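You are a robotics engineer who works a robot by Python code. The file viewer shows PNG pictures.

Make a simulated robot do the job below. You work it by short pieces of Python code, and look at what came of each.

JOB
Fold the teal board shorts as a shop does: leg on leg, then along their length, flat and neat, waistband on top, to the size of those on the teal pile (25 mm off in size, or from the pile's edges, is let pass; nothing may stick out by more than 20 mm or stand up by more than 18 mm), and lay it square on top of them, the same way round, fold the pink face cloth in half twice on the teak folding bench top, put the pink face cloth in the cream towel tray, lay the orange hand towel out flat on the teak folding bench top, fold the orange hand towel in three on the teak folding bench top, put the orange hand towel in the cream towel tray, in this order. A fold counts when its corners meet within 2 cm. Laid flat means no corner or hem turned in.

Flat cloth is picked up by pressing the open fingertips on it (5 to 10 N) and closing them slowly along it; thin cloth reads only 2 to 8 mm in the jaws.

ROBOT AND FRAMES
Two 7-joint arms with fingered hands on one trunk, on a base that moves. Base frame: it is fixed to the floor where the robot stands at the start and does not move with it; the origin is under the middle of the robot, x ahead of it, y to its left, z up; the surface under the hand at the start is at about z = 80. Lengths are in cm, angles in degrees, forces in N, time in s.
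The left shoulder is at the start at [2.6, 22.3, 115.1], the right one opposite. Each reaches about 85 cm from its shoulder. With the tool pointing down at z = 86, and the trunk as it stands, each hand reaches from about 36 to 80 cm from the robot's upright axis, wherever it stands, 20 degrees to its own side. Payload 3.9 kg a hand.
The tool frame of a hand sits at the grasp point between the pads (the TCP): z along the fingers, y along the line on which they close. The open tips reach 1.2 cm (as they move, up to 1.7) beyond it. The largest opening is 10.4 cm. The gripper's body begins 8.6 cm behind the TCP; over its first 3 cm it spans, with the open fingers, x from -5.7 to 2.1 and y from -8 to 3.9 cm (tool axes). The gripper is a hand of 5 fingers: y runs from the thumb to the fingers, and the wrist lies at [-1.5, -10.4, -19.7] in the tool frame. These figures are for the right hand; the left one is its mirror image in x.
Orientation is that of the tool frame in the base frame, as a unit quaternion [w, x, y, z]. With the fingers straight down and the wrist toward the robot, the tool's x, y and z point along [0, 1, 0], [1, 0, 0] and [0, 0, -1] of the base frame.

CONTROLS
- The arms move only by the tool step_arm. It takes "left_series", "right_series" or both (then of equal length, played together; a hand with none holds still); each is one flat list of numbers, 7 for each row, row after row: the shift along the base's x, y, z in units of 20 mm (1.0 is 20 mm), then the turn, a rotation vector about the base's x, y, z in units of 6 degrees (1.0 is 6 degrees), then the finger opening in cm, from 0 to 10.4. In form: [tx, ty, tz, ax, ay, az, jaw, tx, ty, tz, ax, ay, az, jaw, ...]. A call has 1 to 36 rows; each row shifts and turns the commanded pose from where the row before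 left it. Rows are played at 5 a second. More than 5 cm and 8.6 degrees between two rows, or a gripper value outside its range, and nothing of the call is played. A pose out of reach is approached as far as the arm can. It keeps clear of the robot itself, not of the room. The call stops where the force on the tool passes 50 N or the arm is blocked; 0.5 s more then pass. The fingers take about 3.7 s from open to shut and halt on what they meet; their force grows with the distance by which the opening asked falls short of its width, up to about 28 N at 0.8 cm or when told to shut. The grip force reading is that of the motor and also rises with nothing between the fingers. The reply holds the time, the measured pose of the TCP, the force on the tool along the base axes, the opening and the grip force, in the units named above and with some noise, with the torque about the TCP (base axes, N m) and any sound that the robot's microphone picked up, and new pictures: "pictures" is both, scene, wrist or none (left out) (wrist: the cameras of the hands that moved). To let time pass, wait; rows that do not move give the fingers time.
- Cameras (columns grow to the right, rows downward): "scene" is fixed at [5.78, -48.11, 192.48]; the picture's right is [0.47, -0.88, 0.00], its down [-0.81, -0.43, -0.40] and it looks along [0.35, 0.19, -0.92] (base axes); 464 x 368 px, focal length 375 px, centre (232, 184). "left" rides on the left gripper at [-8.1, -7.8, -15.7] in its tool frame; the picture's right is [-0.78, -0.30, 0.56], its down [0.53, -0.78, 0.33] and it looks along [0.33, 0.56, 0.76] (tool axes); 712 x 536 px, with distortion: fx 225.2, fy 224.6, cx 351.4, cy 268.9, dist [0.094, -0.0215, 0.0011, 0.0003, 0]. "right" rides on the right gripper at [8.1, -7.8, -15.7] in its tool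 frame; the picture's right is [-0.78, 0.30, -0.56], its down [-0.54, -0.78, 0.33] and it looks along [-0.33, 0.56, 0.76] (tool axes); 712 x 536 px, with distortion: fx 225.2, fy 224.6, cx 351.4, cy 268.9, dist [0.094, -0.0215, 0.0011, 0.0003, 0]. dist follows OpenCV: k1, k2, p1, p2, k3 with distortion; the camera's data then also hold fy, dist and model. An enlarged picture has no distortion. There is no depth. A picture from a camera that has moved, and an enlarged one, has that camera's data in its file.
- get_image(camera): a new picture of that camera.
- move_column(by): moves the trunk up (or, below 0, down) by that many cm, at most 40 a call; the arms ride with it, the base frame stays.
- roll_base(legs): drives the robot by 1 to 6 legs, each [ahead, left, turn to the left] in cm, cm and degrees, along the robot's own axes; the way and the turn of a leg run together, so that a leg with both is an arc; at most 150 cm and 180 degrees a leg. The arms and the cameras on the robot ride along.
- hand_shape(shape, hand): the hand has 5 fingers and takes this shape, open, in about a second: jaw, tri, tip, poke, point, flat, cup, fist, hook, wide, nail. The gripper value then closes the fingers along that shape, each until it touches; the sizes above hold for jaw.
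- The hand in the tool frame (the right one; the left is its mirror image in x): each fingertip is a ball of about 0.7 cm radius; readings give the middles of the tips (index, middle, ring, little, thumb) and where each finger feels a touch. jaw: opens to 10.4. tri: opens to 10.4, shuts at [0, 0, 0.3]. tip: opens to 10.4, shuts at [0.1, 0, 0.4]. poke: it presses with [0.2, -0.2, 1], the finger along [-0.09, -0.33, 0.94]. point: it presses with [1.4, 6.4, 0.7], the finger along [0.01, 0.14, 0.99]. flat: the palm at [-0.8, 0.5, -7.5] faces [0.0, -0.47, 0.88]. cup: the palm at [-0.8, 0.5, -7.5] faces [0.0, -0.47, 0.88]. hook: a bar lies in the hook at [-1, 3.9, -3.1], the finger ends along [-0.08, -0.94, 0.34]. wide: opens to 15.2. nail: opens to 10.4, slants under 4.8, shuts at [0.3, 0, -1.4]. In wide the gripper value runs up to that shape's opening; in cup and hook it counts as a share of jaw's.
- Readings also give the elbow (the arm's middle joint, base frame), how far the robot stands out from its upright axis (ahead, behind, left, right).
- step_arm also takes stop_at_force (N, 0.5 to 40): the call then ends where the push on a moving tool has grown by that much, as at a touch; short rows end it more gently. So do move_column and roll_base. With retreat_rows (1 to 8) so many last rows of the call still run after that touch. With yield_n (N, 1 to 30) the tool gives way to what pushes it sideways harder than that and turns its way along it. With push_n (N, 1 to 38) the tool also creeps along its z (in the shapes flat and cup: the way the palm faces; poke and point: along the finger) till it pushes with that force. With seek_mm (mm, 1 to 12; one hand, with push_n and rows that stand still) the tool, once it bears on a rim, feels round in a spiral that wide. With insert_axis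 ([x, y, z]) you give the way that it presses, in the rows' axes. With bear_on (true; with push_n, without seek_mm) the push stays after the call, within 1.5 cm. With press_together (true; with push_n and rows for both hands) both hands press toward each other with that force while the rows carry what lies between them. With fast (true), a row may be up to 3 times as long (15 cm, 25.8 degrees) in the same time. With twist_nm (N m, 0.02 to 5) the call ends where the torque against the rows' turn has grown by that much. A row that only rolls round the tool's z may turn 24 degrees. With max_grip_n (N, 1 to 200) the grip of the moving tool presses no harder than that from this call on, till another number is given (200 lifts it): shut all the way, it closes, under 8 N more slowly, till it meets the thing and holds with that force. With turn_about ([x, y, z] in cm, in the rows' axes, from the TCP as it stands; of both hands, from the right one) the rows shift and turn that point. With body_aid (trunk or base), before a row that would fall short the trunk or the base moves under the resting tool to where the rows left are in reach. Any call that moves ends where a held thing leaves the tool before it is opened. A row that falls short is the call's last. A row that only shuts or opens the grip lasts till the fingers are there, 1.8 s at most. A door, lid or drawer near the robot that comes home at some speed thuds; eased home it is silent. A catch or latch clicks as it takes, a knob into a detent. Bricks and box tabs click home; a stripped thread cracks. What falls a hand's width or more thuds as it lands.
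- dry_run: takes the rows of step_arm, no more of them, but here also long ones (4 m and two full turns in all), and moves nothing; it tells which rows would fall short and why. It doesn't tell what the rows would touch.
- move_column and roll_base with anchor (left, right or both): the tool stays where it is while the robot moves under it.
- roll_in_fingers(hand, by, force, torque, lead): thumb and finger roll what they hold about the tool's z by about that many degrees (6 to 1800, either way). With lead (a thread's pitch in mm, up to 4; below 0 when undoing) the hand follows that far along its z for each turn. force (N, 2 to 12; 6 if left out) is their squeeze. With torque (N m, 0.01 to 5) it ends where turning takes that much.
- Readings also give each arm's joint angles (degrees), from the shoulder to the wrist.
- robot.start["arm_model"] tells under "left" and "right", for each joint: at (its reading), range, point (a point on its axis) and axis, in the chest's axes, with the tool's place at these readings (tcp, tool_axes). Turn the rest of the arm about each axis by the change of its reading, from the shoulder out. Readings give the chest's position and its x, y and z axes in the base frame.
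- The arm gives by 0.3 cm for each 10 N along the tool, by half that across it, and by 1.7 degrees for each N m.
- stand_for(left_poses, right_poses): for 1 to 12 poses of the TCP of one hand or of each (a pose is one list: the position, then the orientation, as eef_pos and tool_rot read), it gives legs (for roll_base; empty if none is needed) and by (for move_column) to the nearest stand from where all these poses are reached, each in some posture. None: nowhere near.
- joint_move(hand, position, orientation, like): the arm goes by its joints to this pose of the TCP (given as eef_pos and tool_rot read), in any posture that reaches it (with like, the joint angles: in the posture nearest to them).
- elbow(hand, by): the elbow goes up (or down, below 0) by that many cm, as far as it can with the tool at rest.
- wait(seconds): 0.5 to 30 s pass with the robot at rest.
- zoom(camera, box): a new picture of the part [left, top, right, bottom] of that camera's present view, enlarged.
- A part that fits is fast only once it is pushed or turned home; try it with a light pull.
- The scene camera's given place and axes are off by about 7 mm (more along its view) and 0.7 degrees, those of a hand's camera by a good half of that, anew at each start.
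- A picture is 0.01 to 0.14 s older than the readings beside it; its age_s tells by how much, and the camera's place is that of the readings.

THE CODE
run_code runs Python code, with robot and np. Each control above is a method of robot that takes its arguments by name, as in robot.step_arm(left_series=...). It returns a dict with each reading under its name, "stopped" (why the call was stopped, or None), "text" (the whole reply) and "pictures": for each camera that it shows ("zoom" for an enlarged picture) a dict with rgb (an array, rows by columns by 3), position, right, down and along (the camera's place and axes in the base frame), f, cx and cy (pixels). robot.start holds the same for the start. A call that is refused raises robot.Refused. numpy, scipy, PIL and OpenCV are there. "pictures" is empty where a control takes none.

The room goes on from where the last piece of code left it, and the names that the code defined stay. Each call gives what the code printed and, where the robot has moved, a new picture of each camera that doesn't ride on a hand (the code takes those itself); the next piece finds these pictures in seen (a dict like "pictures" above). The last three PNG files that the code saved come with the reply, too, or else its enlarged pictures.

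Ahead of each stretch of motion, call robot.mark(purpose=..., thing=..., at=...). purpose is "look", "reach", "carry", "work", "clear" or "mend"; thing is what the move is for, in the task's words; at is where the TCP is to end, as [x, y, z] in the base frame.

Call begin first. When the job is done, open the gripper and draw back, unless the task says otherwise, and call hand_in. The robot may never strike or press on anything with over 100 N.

Request:
begin()

```text
The code runs in /workdir/runs/start0.
t: 0.0
left_eef_pos: [50.09, -5.37, 102.74]
left_tool_rot: [-0.002, 0.707, 0.708, 0.001]
left_ft_force: [0.0, 0.0, 0.0]
left_wrist_torque: [0.0, 0.0, 0.0]
left_grip_width: 10.37
left_finger_force: 0.0
left_shape: jaw
left_fingertips: [[-0.66, 5.84, 0.29], [1.09, 5.9, 0.37], [2.8, 6.04, 0.03], [4.32, 5.74, -1.96], [-0.02, -5.94, 0.13]]
left_joint angles: [88.0, 7.3, -70.3, 94.3, 48.0, -102.7, 74.6]
left_elbow: [35.3, 24.6, 112.7]
right_eef_pos: [37.92, -44.51, 99.95]
right_tool_rot: [-0.001, 0.708, 0.706, 0.001]
right_ft_force: [0.0, 0.0, 0.0]
right_wrist_torque: [0.0, 0.0, 0.0]
right_grip_width: 10.37
right_finger_force: 0.2
right_shape: jaw
right_fingertips: [[0.57, 5.75, 0.28], [-1.1, 5.97, 0.39], [-2.85, 5.94, 0.03], [-4.26, 5.68, -1.85], [0.0, -5.9, 0.19]]
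right_joint angles: [0.9, 143.0, -31.9, 121.2, -26.4, 7.7, 159.0]
right_elbow: [5.4, -42.9, 140.5]
trunk travel left (down, up): [-26.7, 12.4]
robot x, y, heading: [-0.35, -0.13, -0.1]
stands out: [58.0, 38.0, 31.0, 51.0]
chest position: [-1.26, -0.21, 115.24]
chest axes: [[0.9983, 0.0001, -0.0576], [0.0, 1.0, 0.0019], [0.0576, -0.0019, 0.9983]]
at 0 s; pictures: scene
```

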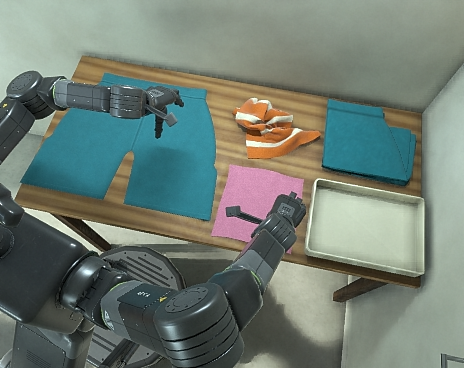

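```python
import numpy as np, cv2
from PIL import Image
print(robot.start.keys())
print({k:v for k,v in robot.start['pictures']['scene'].items() if k!='rgb'})
print(robot.start['arm_model'])
def save(p,name,scale=1):
    im=Image.fromarray(np.asarray(p['rgb']).astype(np.uint8))
    if scale!=1: im=im.resize((int(im.width*scale),int(im.height*scale)),Image.LANCZOS)
    im.save(name)
z1=robot.zoom(camera='scene',box=[0,50,240,240])['pictures']['zoom']
z2=robot.zoom(camera='scene',box=[200,80,440,280])['pictures']['zoom']
print(z1['rgb'].shape,{k:v for k,v in z1.items() if k!='rgb'})
save(z1,'z1.png',2);save(z2,'z2.png',2)
```

```text
dict_keys(['stopped', 'text', 't', 'left_eef_pos', 'left_tool_rot', 'left_ft_force', 'left_wrist_torque', 'left_grip_width', 'left_finger_force', 'left_shape', 'left_fingertips', 'left_joint angles', 'left_elbow', 'right_eef_pos', 'right_tool_rot', 'right_ft_force', 'right_wrist_torque', 'right_grip_width', 'right_finger_force', 'right_shape', 'right_fingertips', 'right_joint angles', 'right_elbow', 'trunk travel left (down, up)', 'robot x, y, heading', 'stands out', 'chest position', 'chest axes', 'pictures', 'arm_model'])
{'position': array([  5.78, -48.11, 192.48]), 'right': array([ 0.4699, -0.8827,  0.    ]), 'down': array([-0.8097, -0.4311, -0.3983]), 'along': array([ 0.3516,  0.1872, -0.9173]), 'f': 375.0, 'cx': 232.0, 'cy': 184.0, 'age_s': 0.034}
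{'left': {'at': [87.99, 7.32, -70.33, 94.31, 48.05, -102.74, 74.65], 'range': [[-66.0, 170.0], [-23.0, 147.0], [-147.0, 147.0], [2.0, 144.0], [-164.0, 164.0], [-115.0, 115.0], [-172.0, 172.0]], 'point': [[3.9, 15.57, 0.03], [3.9, 22.52, 0.02], [13.65, 23.77, -0.32], [36.64, 24.82, -0.44], [39.19, 15.83, 2.79], [40.35, -3.5, 9.69], [43.9, -3.5, 5.5]], 'axis': [[-0.0001, -1.0, 0.0019], [0.0343, 0.0019, 0.9994], [-0.9913, -0.1272, 0.0342], [0.0105, -0.3356, -0.942], [-0.0565, 0.9403, -0.3356], [-0.7354, -0.2665, -0.623], [-0.6461, -0.0009, 0.7632]], 'slides': [False, False, False, False, False, False, False], 'tcp': [51.9, -4.99, -9.41], 'tool_axes': [[-0.002, 1.0, -0.0005], [0.9984, 0.002, 0.0567], [0.0567, -0.0004, -0.9984]]}, 'right': {'at': [0.89, 142.95, -31.94, 121.25, -26.37, 7.68, 159.0], 'range': [[-66.0, 170.0], [-23.0, 147.0], [-147.0, 147.0], [2.0, 144.0], [-164.0, 164.0], [-115.0, 115.0], [-172.0, 172.0]], 'point': [[3.9, -15.14, 0.09], [3.9, -22.09, 0.1], [3.77, -28.0, 7.95], [5.18, -42.62, 25.67], [13.17, -44.57, 20.2], [28.32, -45.6, 6.33], [31.88, -45.61, 2.14]], 'axis': [[-0.0001, -1.0, 0.0019], [-0.9999, 0.0001, -0.0164], [-0.0131, -0.601, 0.7992], [0.5206, 0.6782, 0.5186], [0.7366, -0.0498, -0.6744], [0.2747, 0.9333, 0.2311], [0.6475, -0.0018, -0.7621]], 'slides': [False, False, False, False, False, False, False], 'tcp': [39.9, -44.13, -12.75], 'tool_axes': [[0.0017, 1.0, -0.001], [0.9983, -0.0016, 0.0585], [0.0585, -0.0011, -0.9983]]}}
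(368, 464, 3) {'position': array([  5.78, -48.11, 192.48]), 'right': array([ 0.4699, -0.8827,  0.    ]), 'down': array([-0.8097, -0.4311, -0.3983]), 'along': array([ 0.3516,  0.1872, -0.9173]), 'f': 725.1, 'cx': 448.5, 'cy': 259.4, 'age_s': 0.034}
at 0 s; pictures: z1.png, z2.png
```

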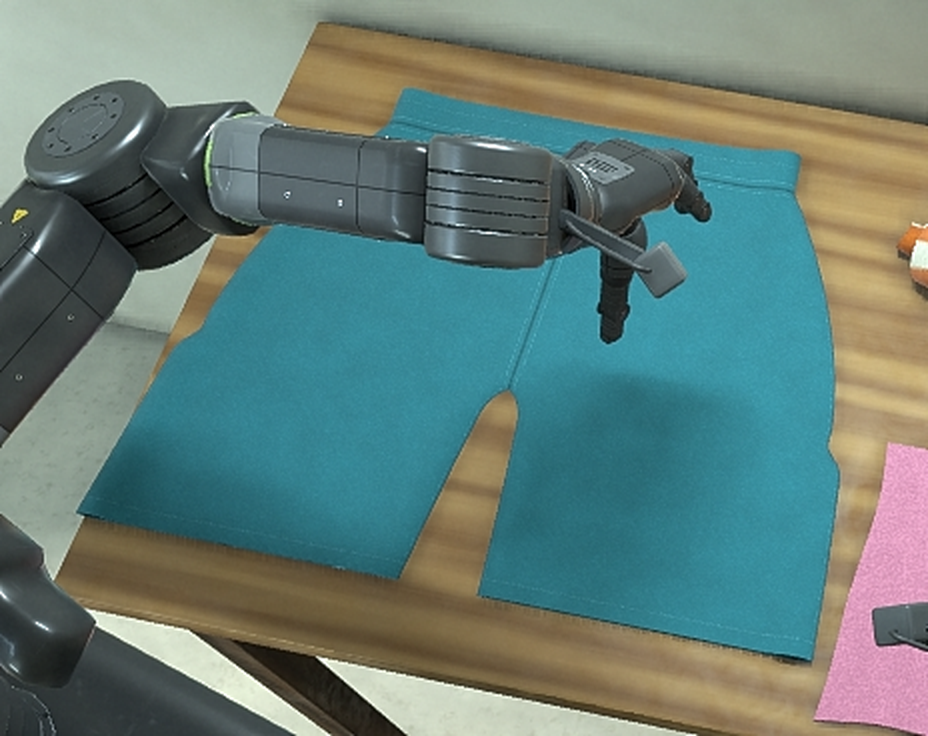

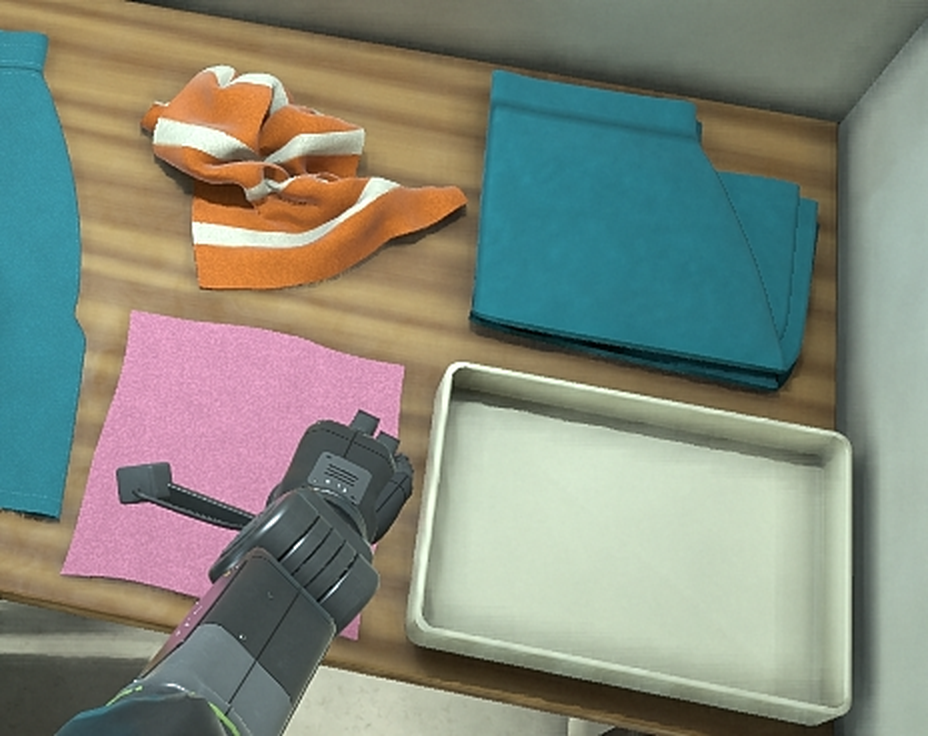

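```python
def proj(p,P):
    P=np.asarray(P,float); d=P-np.asarray(p['position'])
    x=d@np.asarray(p['right']); y=d@np.asarray(p['down']); z=d@np.asarray(p['along'])
    a=x/z;b=y/z
    if p.get('dist') is not None:
        k1,k2,p1,p2,k3=p['dist']; r2=a*a+b*b
        s=1+k1*r2+k2*r2*r2+k3*r2**3
        a,b=a*s+2*p1*a*b+p2*(r2+2*a*a), b*s+p1*(r2+2*b*b)+2*p2*a*b
        bad=r2>3.3
    else: bad=np.zeros_like(z,bool)
    u=p['f']*a+p['cx']; v=p.get('fy',p['f'])*b+p['cy']
    u=np.where((z<=0)|bad,-1e4,u)
    return np.stack([u,v],-1)
def ray(p,uv):
    uv=np.asarray(uv,float).reshape(-1,2)
    if p.get('dist') is not None:
        K=np.array([[p['f'],0,p['cx']],[0,p.get('fy',p['f']),p['cy']],[0,0,1]])
        ab=cv2.undistortPointsIter(uv.reshape(-1,1,2),K,np.array(p['dist'],float),None,None,(3,100,1e-8)).reshape(-1,2)
    else: ab=(uv-[p['cx'],p['cy']])/p['f']
    return ab[:,:1]*np.asarray(p['right'])+ab[:,1:]*np.asarray(p['down'])+np.asarray(p['along'])
def back(p,uv,z=80):
    d=ray(p,uv); o=np.asarray(p['position']); return o+d*((z-o[2])/d[:,2:3])
pts=np.array([[81,55],[421,112],[419,290],[14,208]])
print(back(robot.start['pictures']['scene'],pts))
L=robot.get_image(camera='left')['pictures']['left']; R=robot.get_image(camera='right')['pictures']['right']
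print({k:v for k,v in L.items() if k!='rgb'})
save(L,'l.png',1.5);save(R,'r.png',1.5)
```

```text
[[ 69.34025585  51.48960947  80.        ]
 [105.29277952 -71.50820896  80.        ]
 [ 44.77536826 -89.0474901   80.        ]
 [  8.95479394  32.15295212  80.        ]]
{'position': array([ 42.32, -13.63, 118.49]), 'right': array([-0.2951, -0.774 , -0.5602]), 'down': array([-0.7787,  0.5346, -0.3283]), 'along': array([ 0.5536,  0.3393, -0.7606]), 'f': 225.2, 'cx': 351.4, 'cy': 268.9, 'fy': 224.6, 'dist': array([ 0.094 , -0.0215,  0.0011,  0.0003,  0.    ]), 'model': 'radial', 'age_s': 0.023}
at 0 s; pictures: l.png, r.png
```

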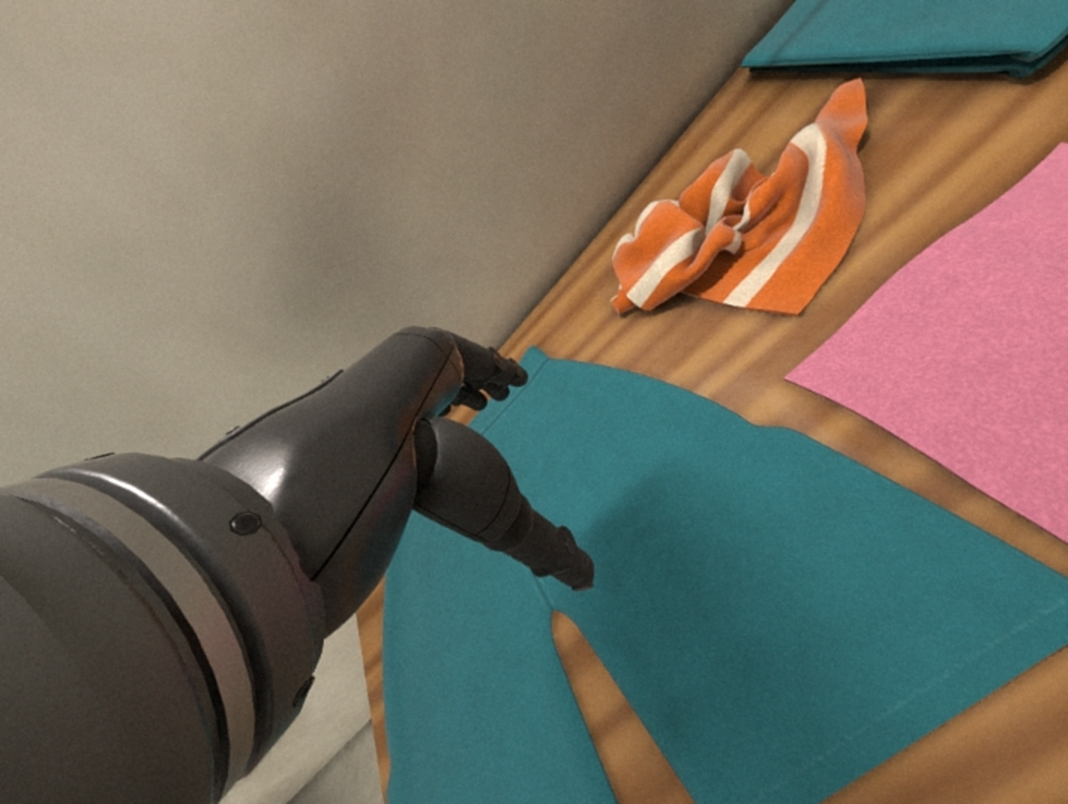

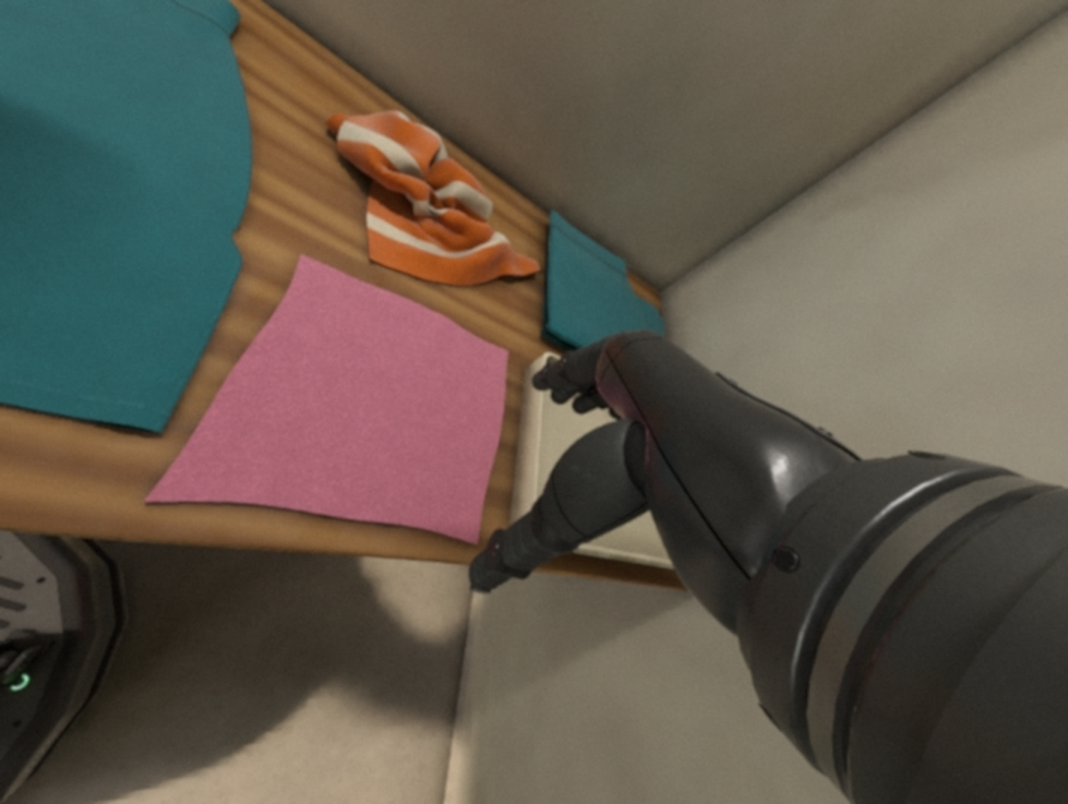

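```python
TH=np.radians(16.3)
RT=np.array([[np.cos(TH),-np.sin(TH),0],[np.sin(TH),np.cos(TH),0],[0,0,1]])
def T2B(P): return np.asarray(P,float)@RT.T
def B2T(P): return np.asarray(P,float)@RT
def scene_tiles(box=(0,30,464,300),n=3):
    out=[]
    w=464/n;h=368/n
    xs=np.linspace(box[0],box[2]-w,max(1,int(np.ceil((box[2]-box[0]-w)/(w*0.9)))+1))
    ys=np.linspace(box[1],box[3]-h,max(1,int(np.ceil((box[3]-box[1]-h)/(h*0.9)))+1))
    for x in xs:
        for y in ys:
            out.append(robot.zoom(camera='scene',box=[int(x),int(y),int(min(464,x+w)),int(min(368,y+h))])['pictures']['zoom'])
    return out
def ortho(ps,X0,X1,Y0,Y1,s=8,z=80,name=None,grid=5,marks=()):
    if isinstance(ps,dict): ps=[ps]
    H=int((X1-X0)*s);W=int((Y1-Y0)*s)
    Xg=X1-(np.arange(H)+.5)/s; Yg=Y1-(np.arange(W)+.5)/s
    P=np.stack([np.repeat(Xg[:,None],W,1),np.repeat(Yg[None],H,0),np.full((H,W),z)],-1)
    Pb=T2B(P); out=np.zeros((H,W,3),np.uint8); best=np.zeros((H,W))
    for p in ps:
        uv=proj(p,Pb).astype(np.float32); h,w=p['rgb'].shape[:2]
        m=np.minimum(np.minimum(uv[...,0],w-1-uv[...,0]),np.minimum(uv[...,1],h-1-uv[...,1]))
        im=cv2.remap(np.asarray(p['rgb']).astype(np.uint8),uv[...,0]-.5,uv[...,1]-.5,cv2.INTER_CUBIC)
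        k=m>best; out[k]=im[k]; best[k]=m[k]
    raw=out.copy()
    if grid:
        g=out.copy()
        for X in range(int(np.ceil(X0/grid))*grid,int(X1)+1,grid):
            r=int((X1-X)*s); cv2.line(g,(0,r),(W,r),(255,255,255),1)
        for Y in range(int(np.ceil(Y0/grid))*grid,int(Y1)+1,grid):
            c=int((Y1-Y)*s); cv2.line(g,(c,0),(c,H),(255,255,255),1)
        out=cv2.addWeighted(out,.8,g,.2,0)
        for X in range(int(np.ceil(X0/grid))*grid,int(X1)+1,grid):
            cv2.putText(out,str(X),(2,int((X1-X)*s)+4),0,.4,(255,255,0),1,cv2.LINE_AA)
        for Y in range(int(np.ceil(Y0/grid))*grid,int(Y1)+1,grid):
            cv2.putText(out,str(Y),(int((Y1-Y)*s)-10,12),0,.4,(255,255,0),1,cv2.LINE_AA)
    for m in marks:
        cv2.circle(out,(int((Y1-m[1])*s),int((X1-m[0])*s)),4,(255,0,0),1,cv2.LINE_AA)
    if name: Image.fromarray(out).save(name)
    return raw
tl=scene_tiles(n=4)
tl0=tl
ortho(tl,12,86,-102,34,s=10,name='o.png');
ortho(tl,45,86,-102,-55,s=22,z=83,name='o2.png');
ortho(L,12,86,-102,34,s=10,name='o3.png');
```

```text
at 0 s; pictures: o.png, o2.png, o3.png
```

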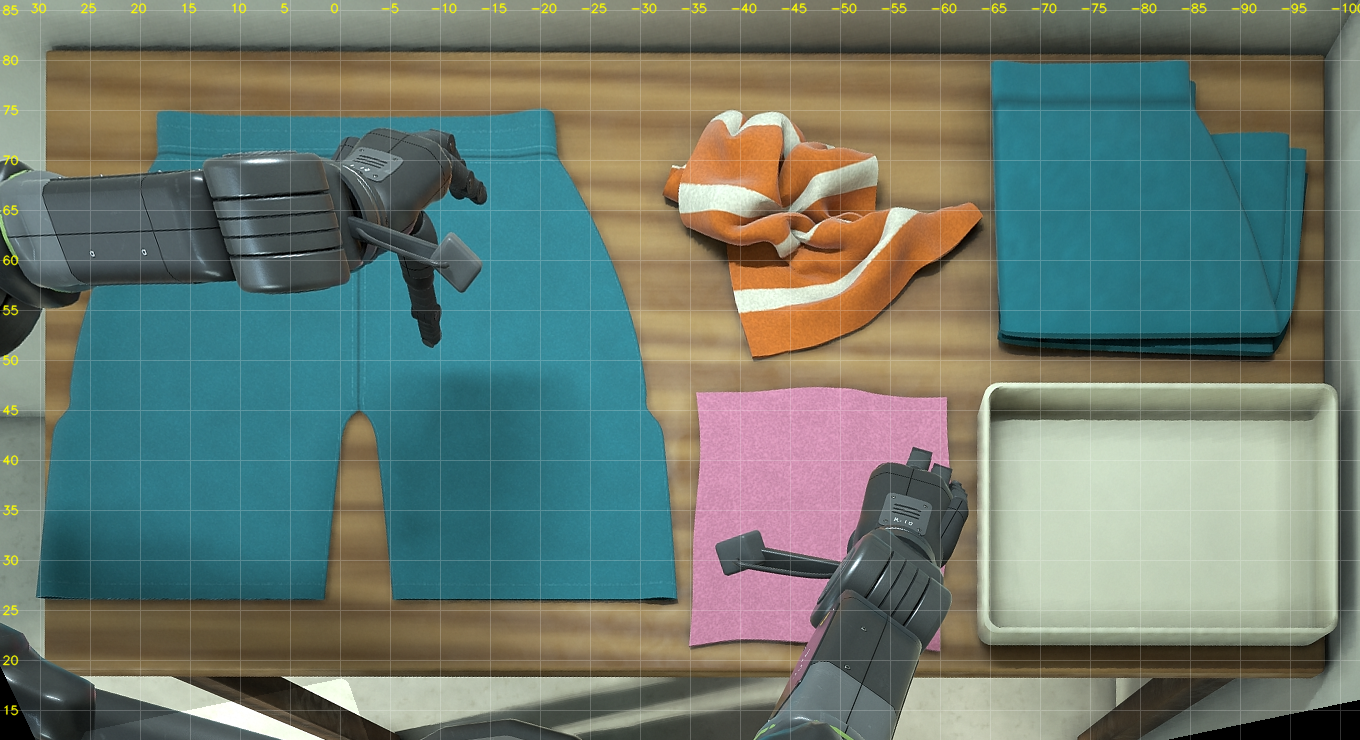

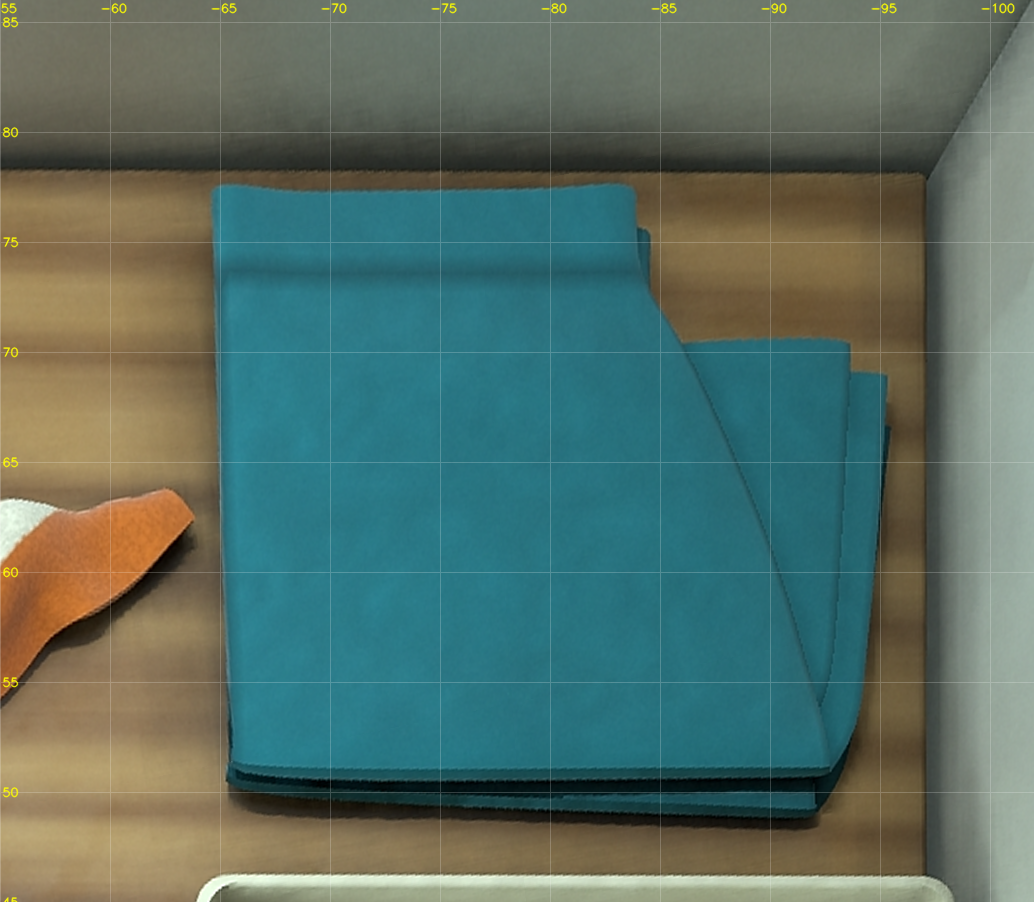

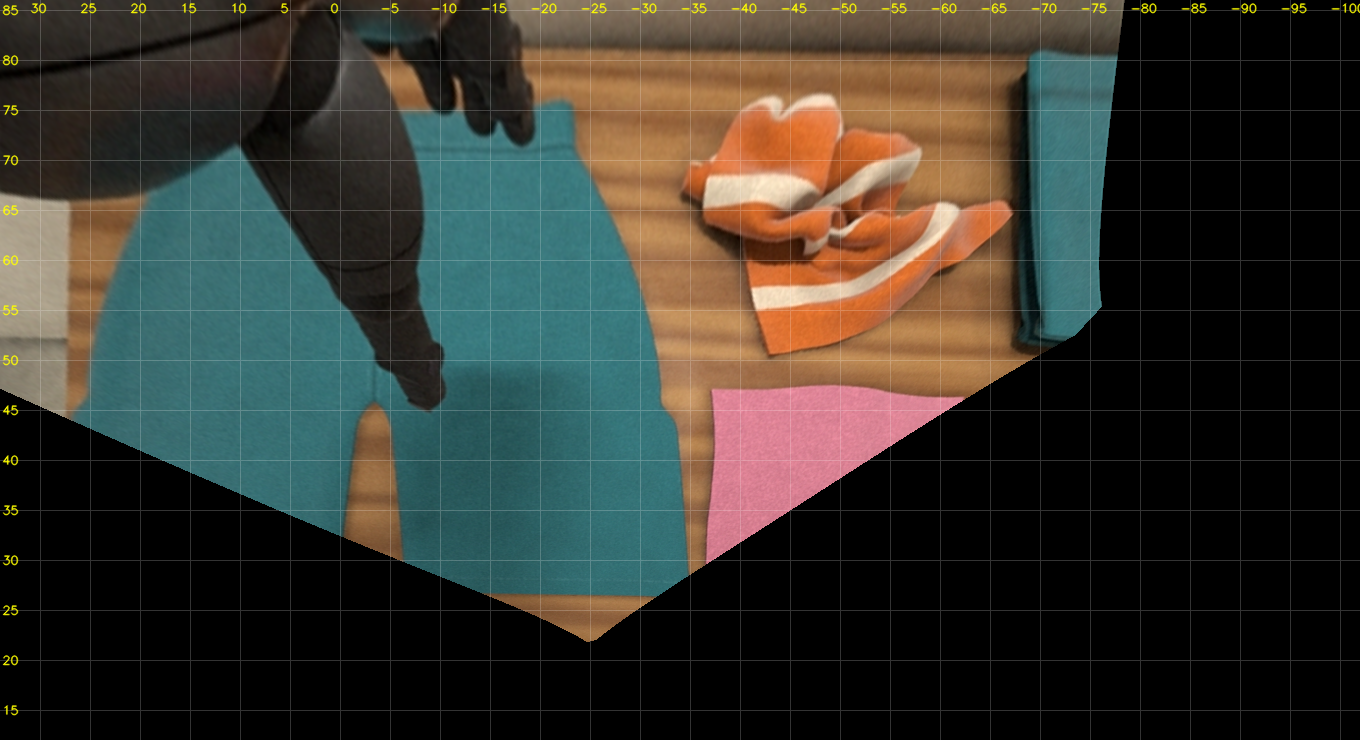

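```python
a=robot.zoom(camera='scene',box=[350,120,427,190])['pictures']['zoom']
b=robot.zoom(camera='scene',box=[85,165,162,226])['pictures']['zoom']
c=robot.zoom(camera='left',box=[480,0,712,130])['pictures']['zoom']
print(a['rgb'].shape,b['rgb'].shape,c['rgb'].shape)
im=Image.new('RGB',(1400,1300))
im.paste(Image.fromarray(a['rgb']).resize((700,555),Image.LANCZOS),(0,0))
im.paste(Image.fromarray(b['rgb']).resize((700,555),Image.LANCZOS),(700,0))
cc=Image.fromarray(c['rgb']); im.paste(cc.resize((int(cc.width*740/cc.height),740),Image.LANCZOS),(0,560))
im.save('a.png')
ortho(R,12,86,-102,34,s=10,name='o3.png');
s=robot.get_image(camera='scene')['pictures']['scene']; save(s,'s.png',3)
```

```text
(368, 464, 3) (368, 464, 3) (539, 712, 3)
at 0 s; pictures: a.png, o3.png, s.png
```

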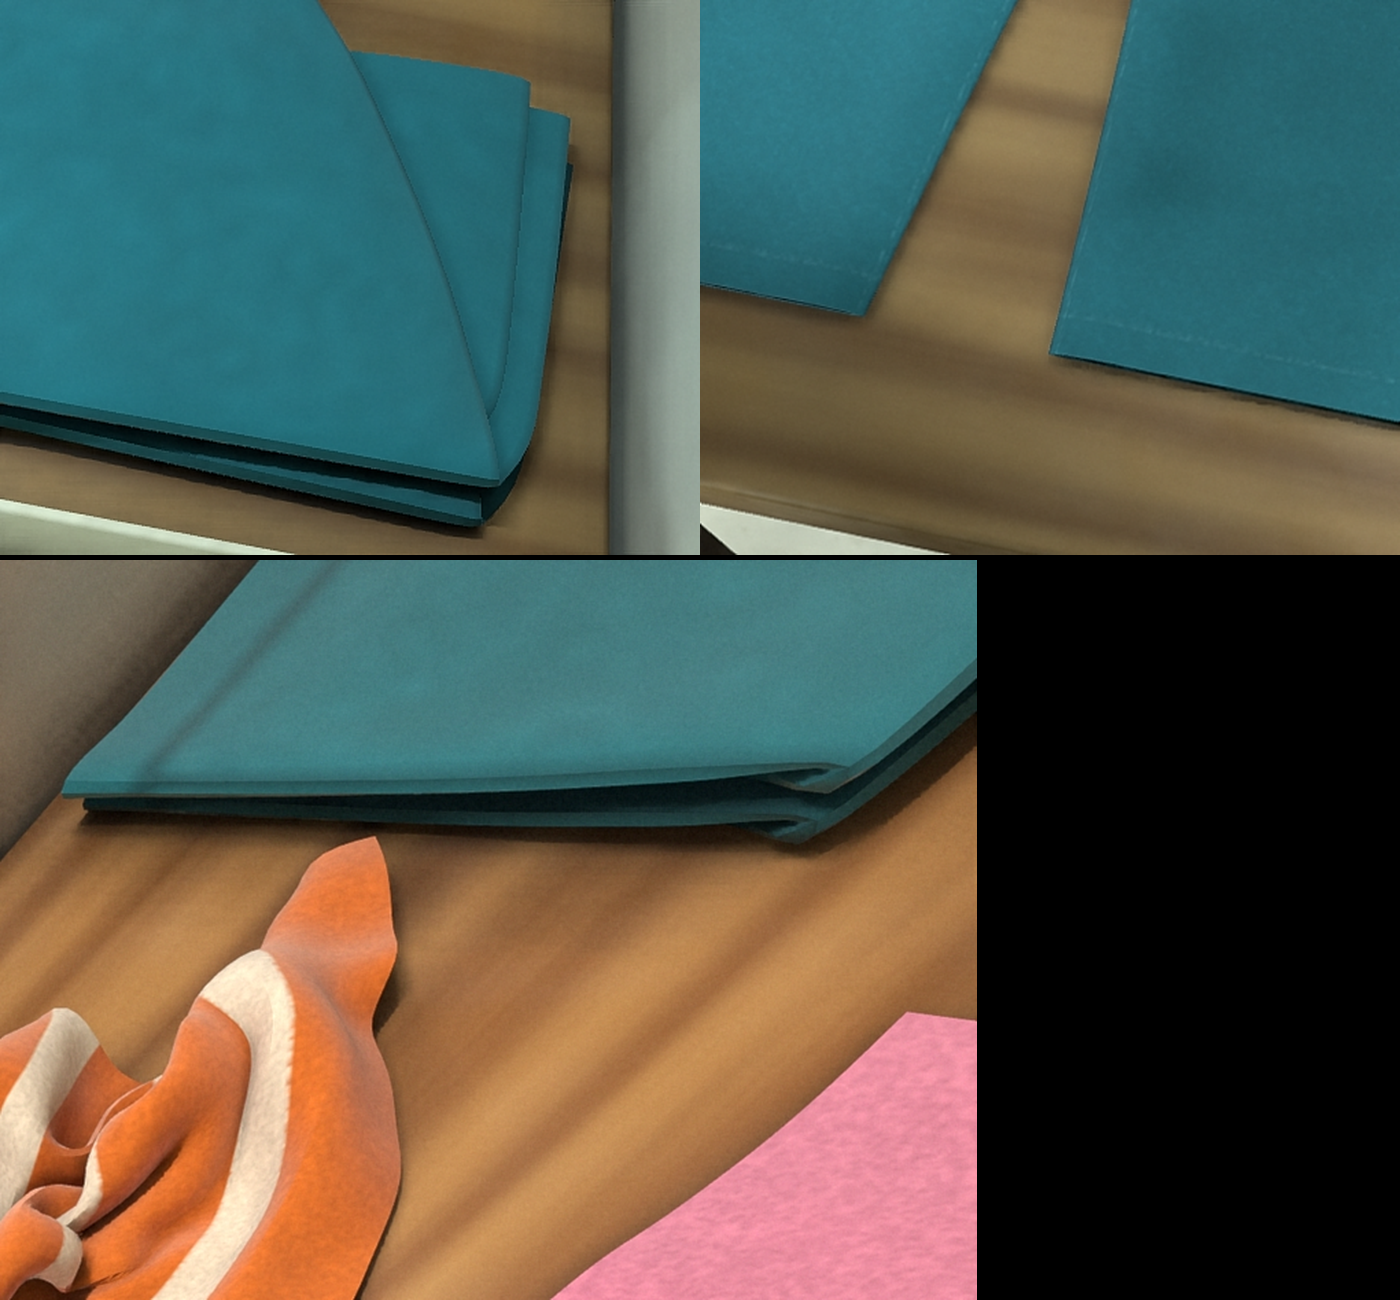

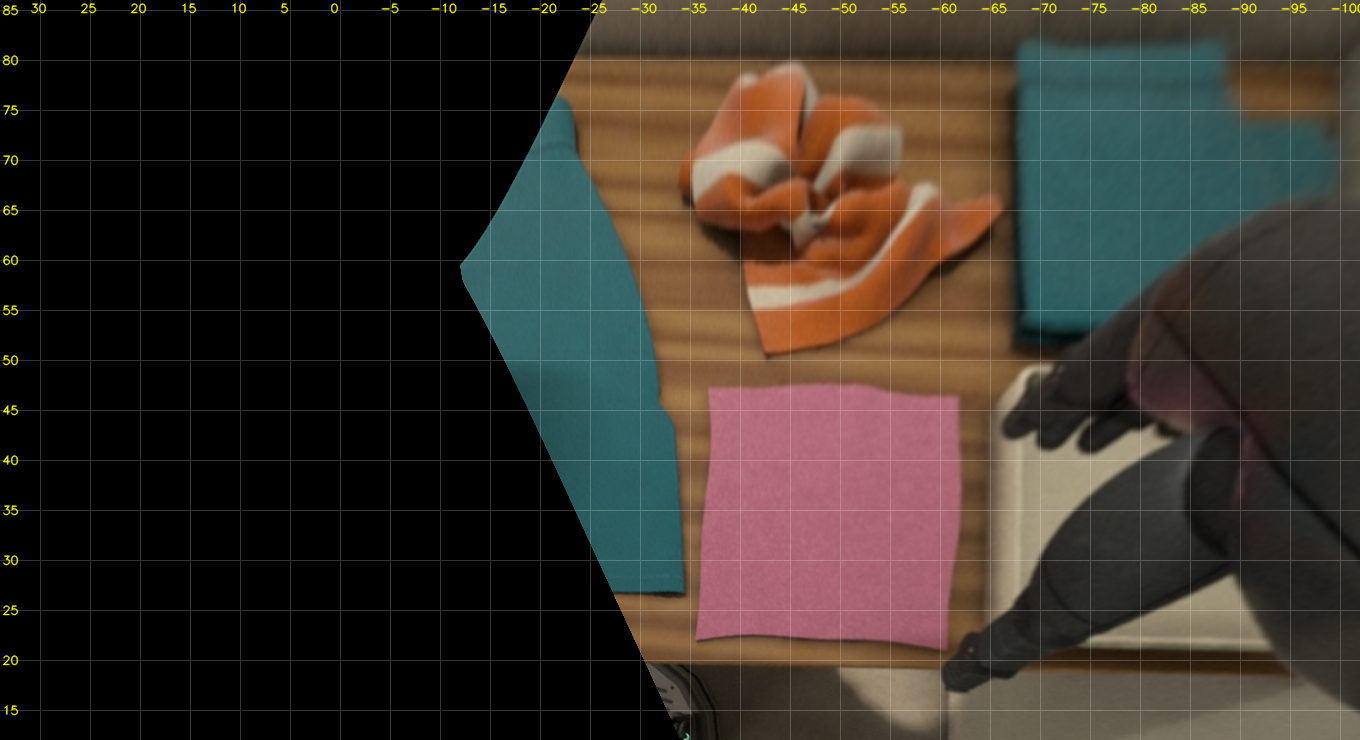

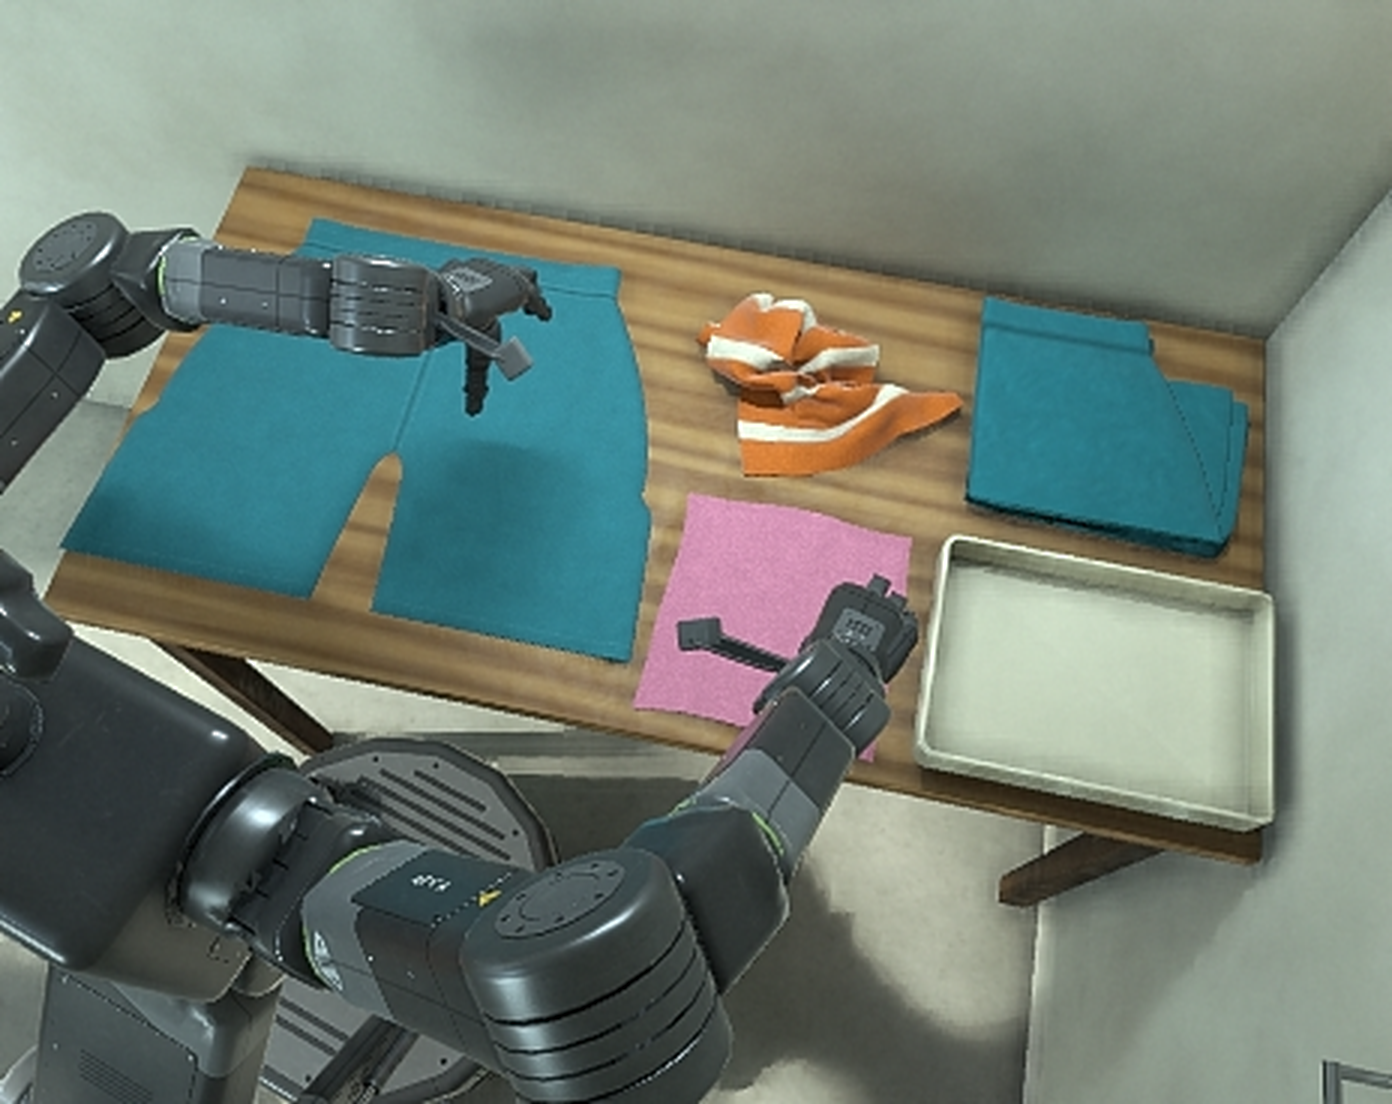

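```python
from scipy.spatial.transform import Rotation as Rot
from scipy.optimize import least_squares
S0=robot.start['pictures']['scene']
print('leg foot',B2T(back(S0,[[334,300],[334,293],[345,301],[110,247],[103,252]],0)))
print('wall floor',B2T(back(S0,[[346,280],[343,365]],0)))
print('base',B2T(back(S0,[[185,285],[130,246],[170,262],[100,258]],20)))
feat={'pfl':{'S':(46.75,-35.65),'L':(47.1,-37.1),'R':(47.3,-36.8)},
'pfr':{'S':(46.25,-60.65),'R':(46.4,-61.8)},'pnl':{'S':(21.25,-35.0),'R':(22.1,-35.55)},'pnr':{'S':(20.9,-59.95),'R':(21.0,-60.65)},
'or':{'S':(50.35,-41.3),'L':(50.65,-42.9),'R':(50.7,-42.6)},'hem':{'S':(26.0,-33.6),'R':(26.7,-34.4)},
'cr':{'S':(44.8,-1.9),'L':(45.6,-3.4)},'w':{'S':(75,-21.3),'L':(75.8,-23.2)},'notch':{'S':(45.1,-30.7),'L':(45.6,-32.1),'R':(45.7,-31.9)},
'pile_fl':{'S':(79.9,-65.3),'L':(80.8,-69.5),'R':(82,-68.0)},'tip':{'S':(64.1,-64.1),'L':(64.7,-67.2),'R':(65.3,-66.1)}}
cams={'S':S0,'L':L,'R':R}
def adj(p,d):
    q=dict(p); Rm=np.stack([p['right'],p['down'],p['along']],1)
    R2=Rm@Rot.from_rotvec(np.radians(d[3:6])).as_matrix()
    q['position']=np.asarray(p['position'])+Rm@d[:3]; q['right'],q['down'],q['along']=R2.T; return q
obs=[(k,c,proj(cams[c],T2B([*xy,80]))) for k,v in feat.items() for c,xy in v.items()]
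names=list(feat)
zp={'pfl':.2,'pfr':.2,'pnl':.2,'pnr':.2,'or':.2,'hem':.3,'cr':.3,'w':.5,'notch':.3}
def res(x):
    r=[];D={'S':x[:6],'L':x[6:12],'R':x[12:18]};zt=x[18];P=x[19:].reshape(-1,3)
    for k,c,uv in obs: r+=list((proj(adj(cams[c],D[c]),T2B(P[names.index(k)]))-uv)/(0.4 if c=='S' else 0.7))
    r+=list(x[:6]/[.45,.45,.7,.45,.45,.45])+list(x[6:12]/.25)+list(x[12:18]/.25)+[(zt-80)/.5]
    for k,h in zp.items(): r.append((P[names.index(k),2]-zt-h)/.15)
    return np.array(r)
x0=np.r_[np.zeros(18),80,np.array([[*feat[k]['S'],80.3] for k in names]).ravel()]
sol=least_squares(res,x0);x=sol.x
np.set_printoptions(precision=2,suppress=True,linewidth=160)
print(x[:19],sol.cost);print(dict(zip(names,x[19:].reshape(-1,3))))
DC={'scene':x[:6],'left':x[6:12],'right':x[12:18]}
ortho([adj(p,DC['scene']) for p in tl0],12,86,-102,34,s=10,z=80.3,name='o.png');
```

```text
leg foot [[ 23.02443829 -92.75380053   0.        ]
 [ 26.37110333 -92.42864855   0.        ]
 [ 23.65210695 -98.10734966   0.        ]
 [ 25.87582884  24.20817071   0.        ]
 [ 22.62678465  26.8931032    0.        ]]
wall floor [[ 33.94420827 -97.72888897   0.        ]
 [ -5.0635714  -99.64140985   0.        ]]
base [[ 12.68875957 -21.96245696  20.        ]
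 [ 24.71537404   7.72207939  20.        ]
 [ 21.29074908 -12.60451989  20.        ]
 [ 16.50329584  19.54356778  20.        ]]
[ 0.06 -0.14  0.37  0.06  0.51  0.65 -0.08  0.05  0.07 -0.08 -0.1   0.08  0.12  0.1  -0.06  0.16 -0.04 -0.14 79.92] 7.277555380962523
{'pfl': array([ 47.13, -36.83,  80.16]), 'pfr': array([ 46.39, -61.77,  80.12]), 'pnl': array([ 21.94, -35.69,  80.11]), 'pnr': array([ 21.03, -60.7 ,  80.15]), 'or': array([ 50.65, -42.58,  80.13]), 'hem': array([ 26.55, -34.51,  80.21]), 'cr': array([45.62, -3.27, 80.22]), 'w': array([ 75.37, -22.99,  80.42]), 'notch': array([ 45.61, -31.89,  80.13]), 'pile_fl': array([ 78.18, -66.49,  82.31]), 'tip': array([ 63.54, -65.22,  81.43])}
at 0 s; pictures: o.png
```

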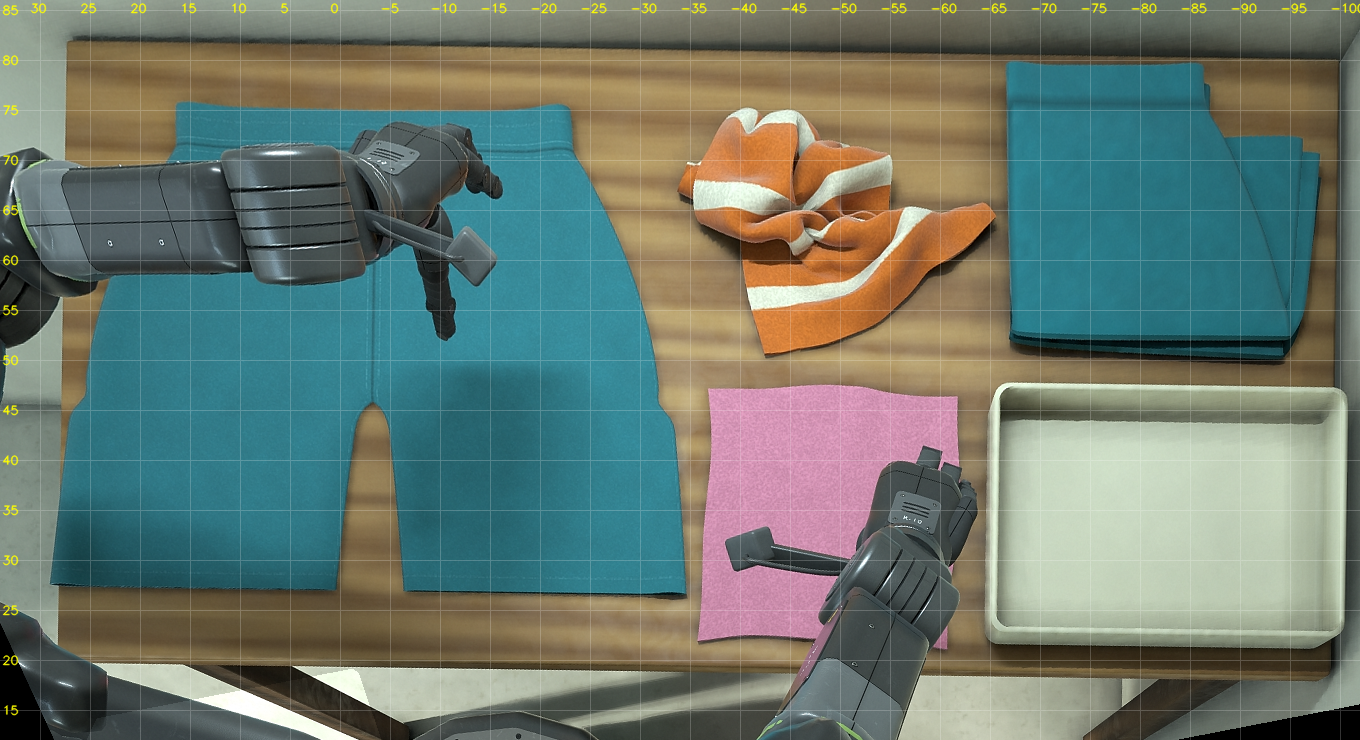

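```python
TH=np.radians(15.5); THd=15.5
RT=np.array([[np.cos(TH),-np.sin(TH),0],[np.sin(TH),np.cos(TH),0],[0,0,1]])
ortho([adj(p,DC['scene']) for p in tl0],12,86,-102,34,s=10,z=80.3,name='o.png');
R0=np.array([[0,1,0],[1,0,0],[0,0,-1]],float).T
def ORI(yaw=0,pitch=0,roll=0):   # in table frame
    return Rot.from_euler('z',yaw,degrees=True).as_matrix()@Rot.from_euler('y',-pitch,degrees=True).as_matrix()@Rot.from_euler('x',roll,degrees=True).as_matrix()@R0
def quat(Rm):
    q=Rot.from_matrix(Rm).as_quat(); return [q[3],q[0],q[1],q[2]]
def q2R(q): return Rot.from_quat([q[1],q[2],q[3],q[0]]).as_matrix()
def poseB(p,Rm): return [float(v) for v in list(T2B(p))+quat(RT@Rm)]
AM=robot.start['arm_model']
def fk(h,q):
    m=AM[h]; Rc=np.eye(3); t=np.zeros(3); pts=[];axs=[]
    for i in range(7):
        a=np.array(m['axis'][i]);a/=np.linalg.norm(a); p=np.array(m['point'][i])
        pts.append(Rc@p+t); axs.append(Rc@a)
        Ri=Rot.from_rotvec(a*np.radians(q[i]-m['at'][i])).as_matrix()
        t=Rc@(p-Ri@p)+t; Rc=Rc@Ri
    return Rc@np.array(m['tcp'])+t, Rc@np.array(m['tool_axes']).T, np.array(pts), np.array(axs)
def chest_for(x,y,hd,dz=0):
    Rz=Rot.from_euler('z',hd,degrees=True).as_matrix()
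    return np.array([x,y,0])+Rz@np.array([-0.9,-0.08,115.24+dz]), Rz@Rot.from_euler('y',3.3,degrees=True).as_matrix()
def ik(h,ch,p,Rm,q0,it=80):
    c,C=ch; pl=C.T@(np.asarray(p,float)-c); Rl=C.T@Rm
    rg=np.array(AM[h]['range']); q=np.clip(np.array(q0,float),rg[:,0]+3,rg[:,1]-3)
    for k in range(it):
        tp,Rt,pts,axs=fk(h,q)
        e=np.r_[pl-tp,30*Rot.from_matrix(Rl@Rt.T).as_rotvec()]
        if np.linalg.norm(e)<.02: break
        J=np.vstack([np.cross(axs,tp-pts).T,30*axs.T])
        dq=J.T@np.linalg.solve(J@J.T+4*np.eye(6),e); dq=np.degrees(dq); m=np.abs(dq).max()
        if m>20: dq*=20/m
        q=np.clip(q+dq,rg[:,0]+3,rg[:,1]-3)
    return q,np.linalg.norm(e),(C@pts.T).T+c
def sols(h,ch,p,Rm,n=25):
    rg=np.array(AM[h]['range']); out=[]; rs=np.random.RandomState(0)
    for i in range(n):
        q,e,pts=ik(h,ch,p,Rm,rs.uniform(rg[:,0]*.7,rg[:,1]*.7))
        if e<.1: out.append((np.minimum(q-rg[:,0],rg[:,1]-q).min(),q,pts[3]))
    out.sort(key=lambda a:-a[0]); return out
def sf(l=None,r=None):
    k={}
    if l: k['left_poses']=[poseB(*a) for a in l]
    if r: k['right_poses']=[poseB(*a) for a in r]
    return robot.stand_for(**k)['text']
ls=([31,25,81.2],ORI(-90)); rs_=([72.5,15,81.2],ORI(75))
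le=([31,-31,82],ORI(-90,-30)); re=([72.5,-20,82],ORI(80,25))
print(sf([ls],[rs_])); print(sf([le],[re])); print(sf([ls,le],[rs_,re]))
print(sf([([72.5,15,81.2],ORI(-75)),([72.5,-20,82],ORI(-70,-20))],[([31,25,81.2],ORI(80)),([31,-31,82],ORI(90,30))]))
```

```text
legs: [[7.5, 0.0, 0.0], [0.0, 0.0, 60.0]]
by: -10.0
legs: [[15.0, -22.5, 0.0], [0.0, 0.0, 30.0]]
by: -10.0
legs: None
by: None
legs: None
by: None
at 0 s; pictures: scene, o.png
```

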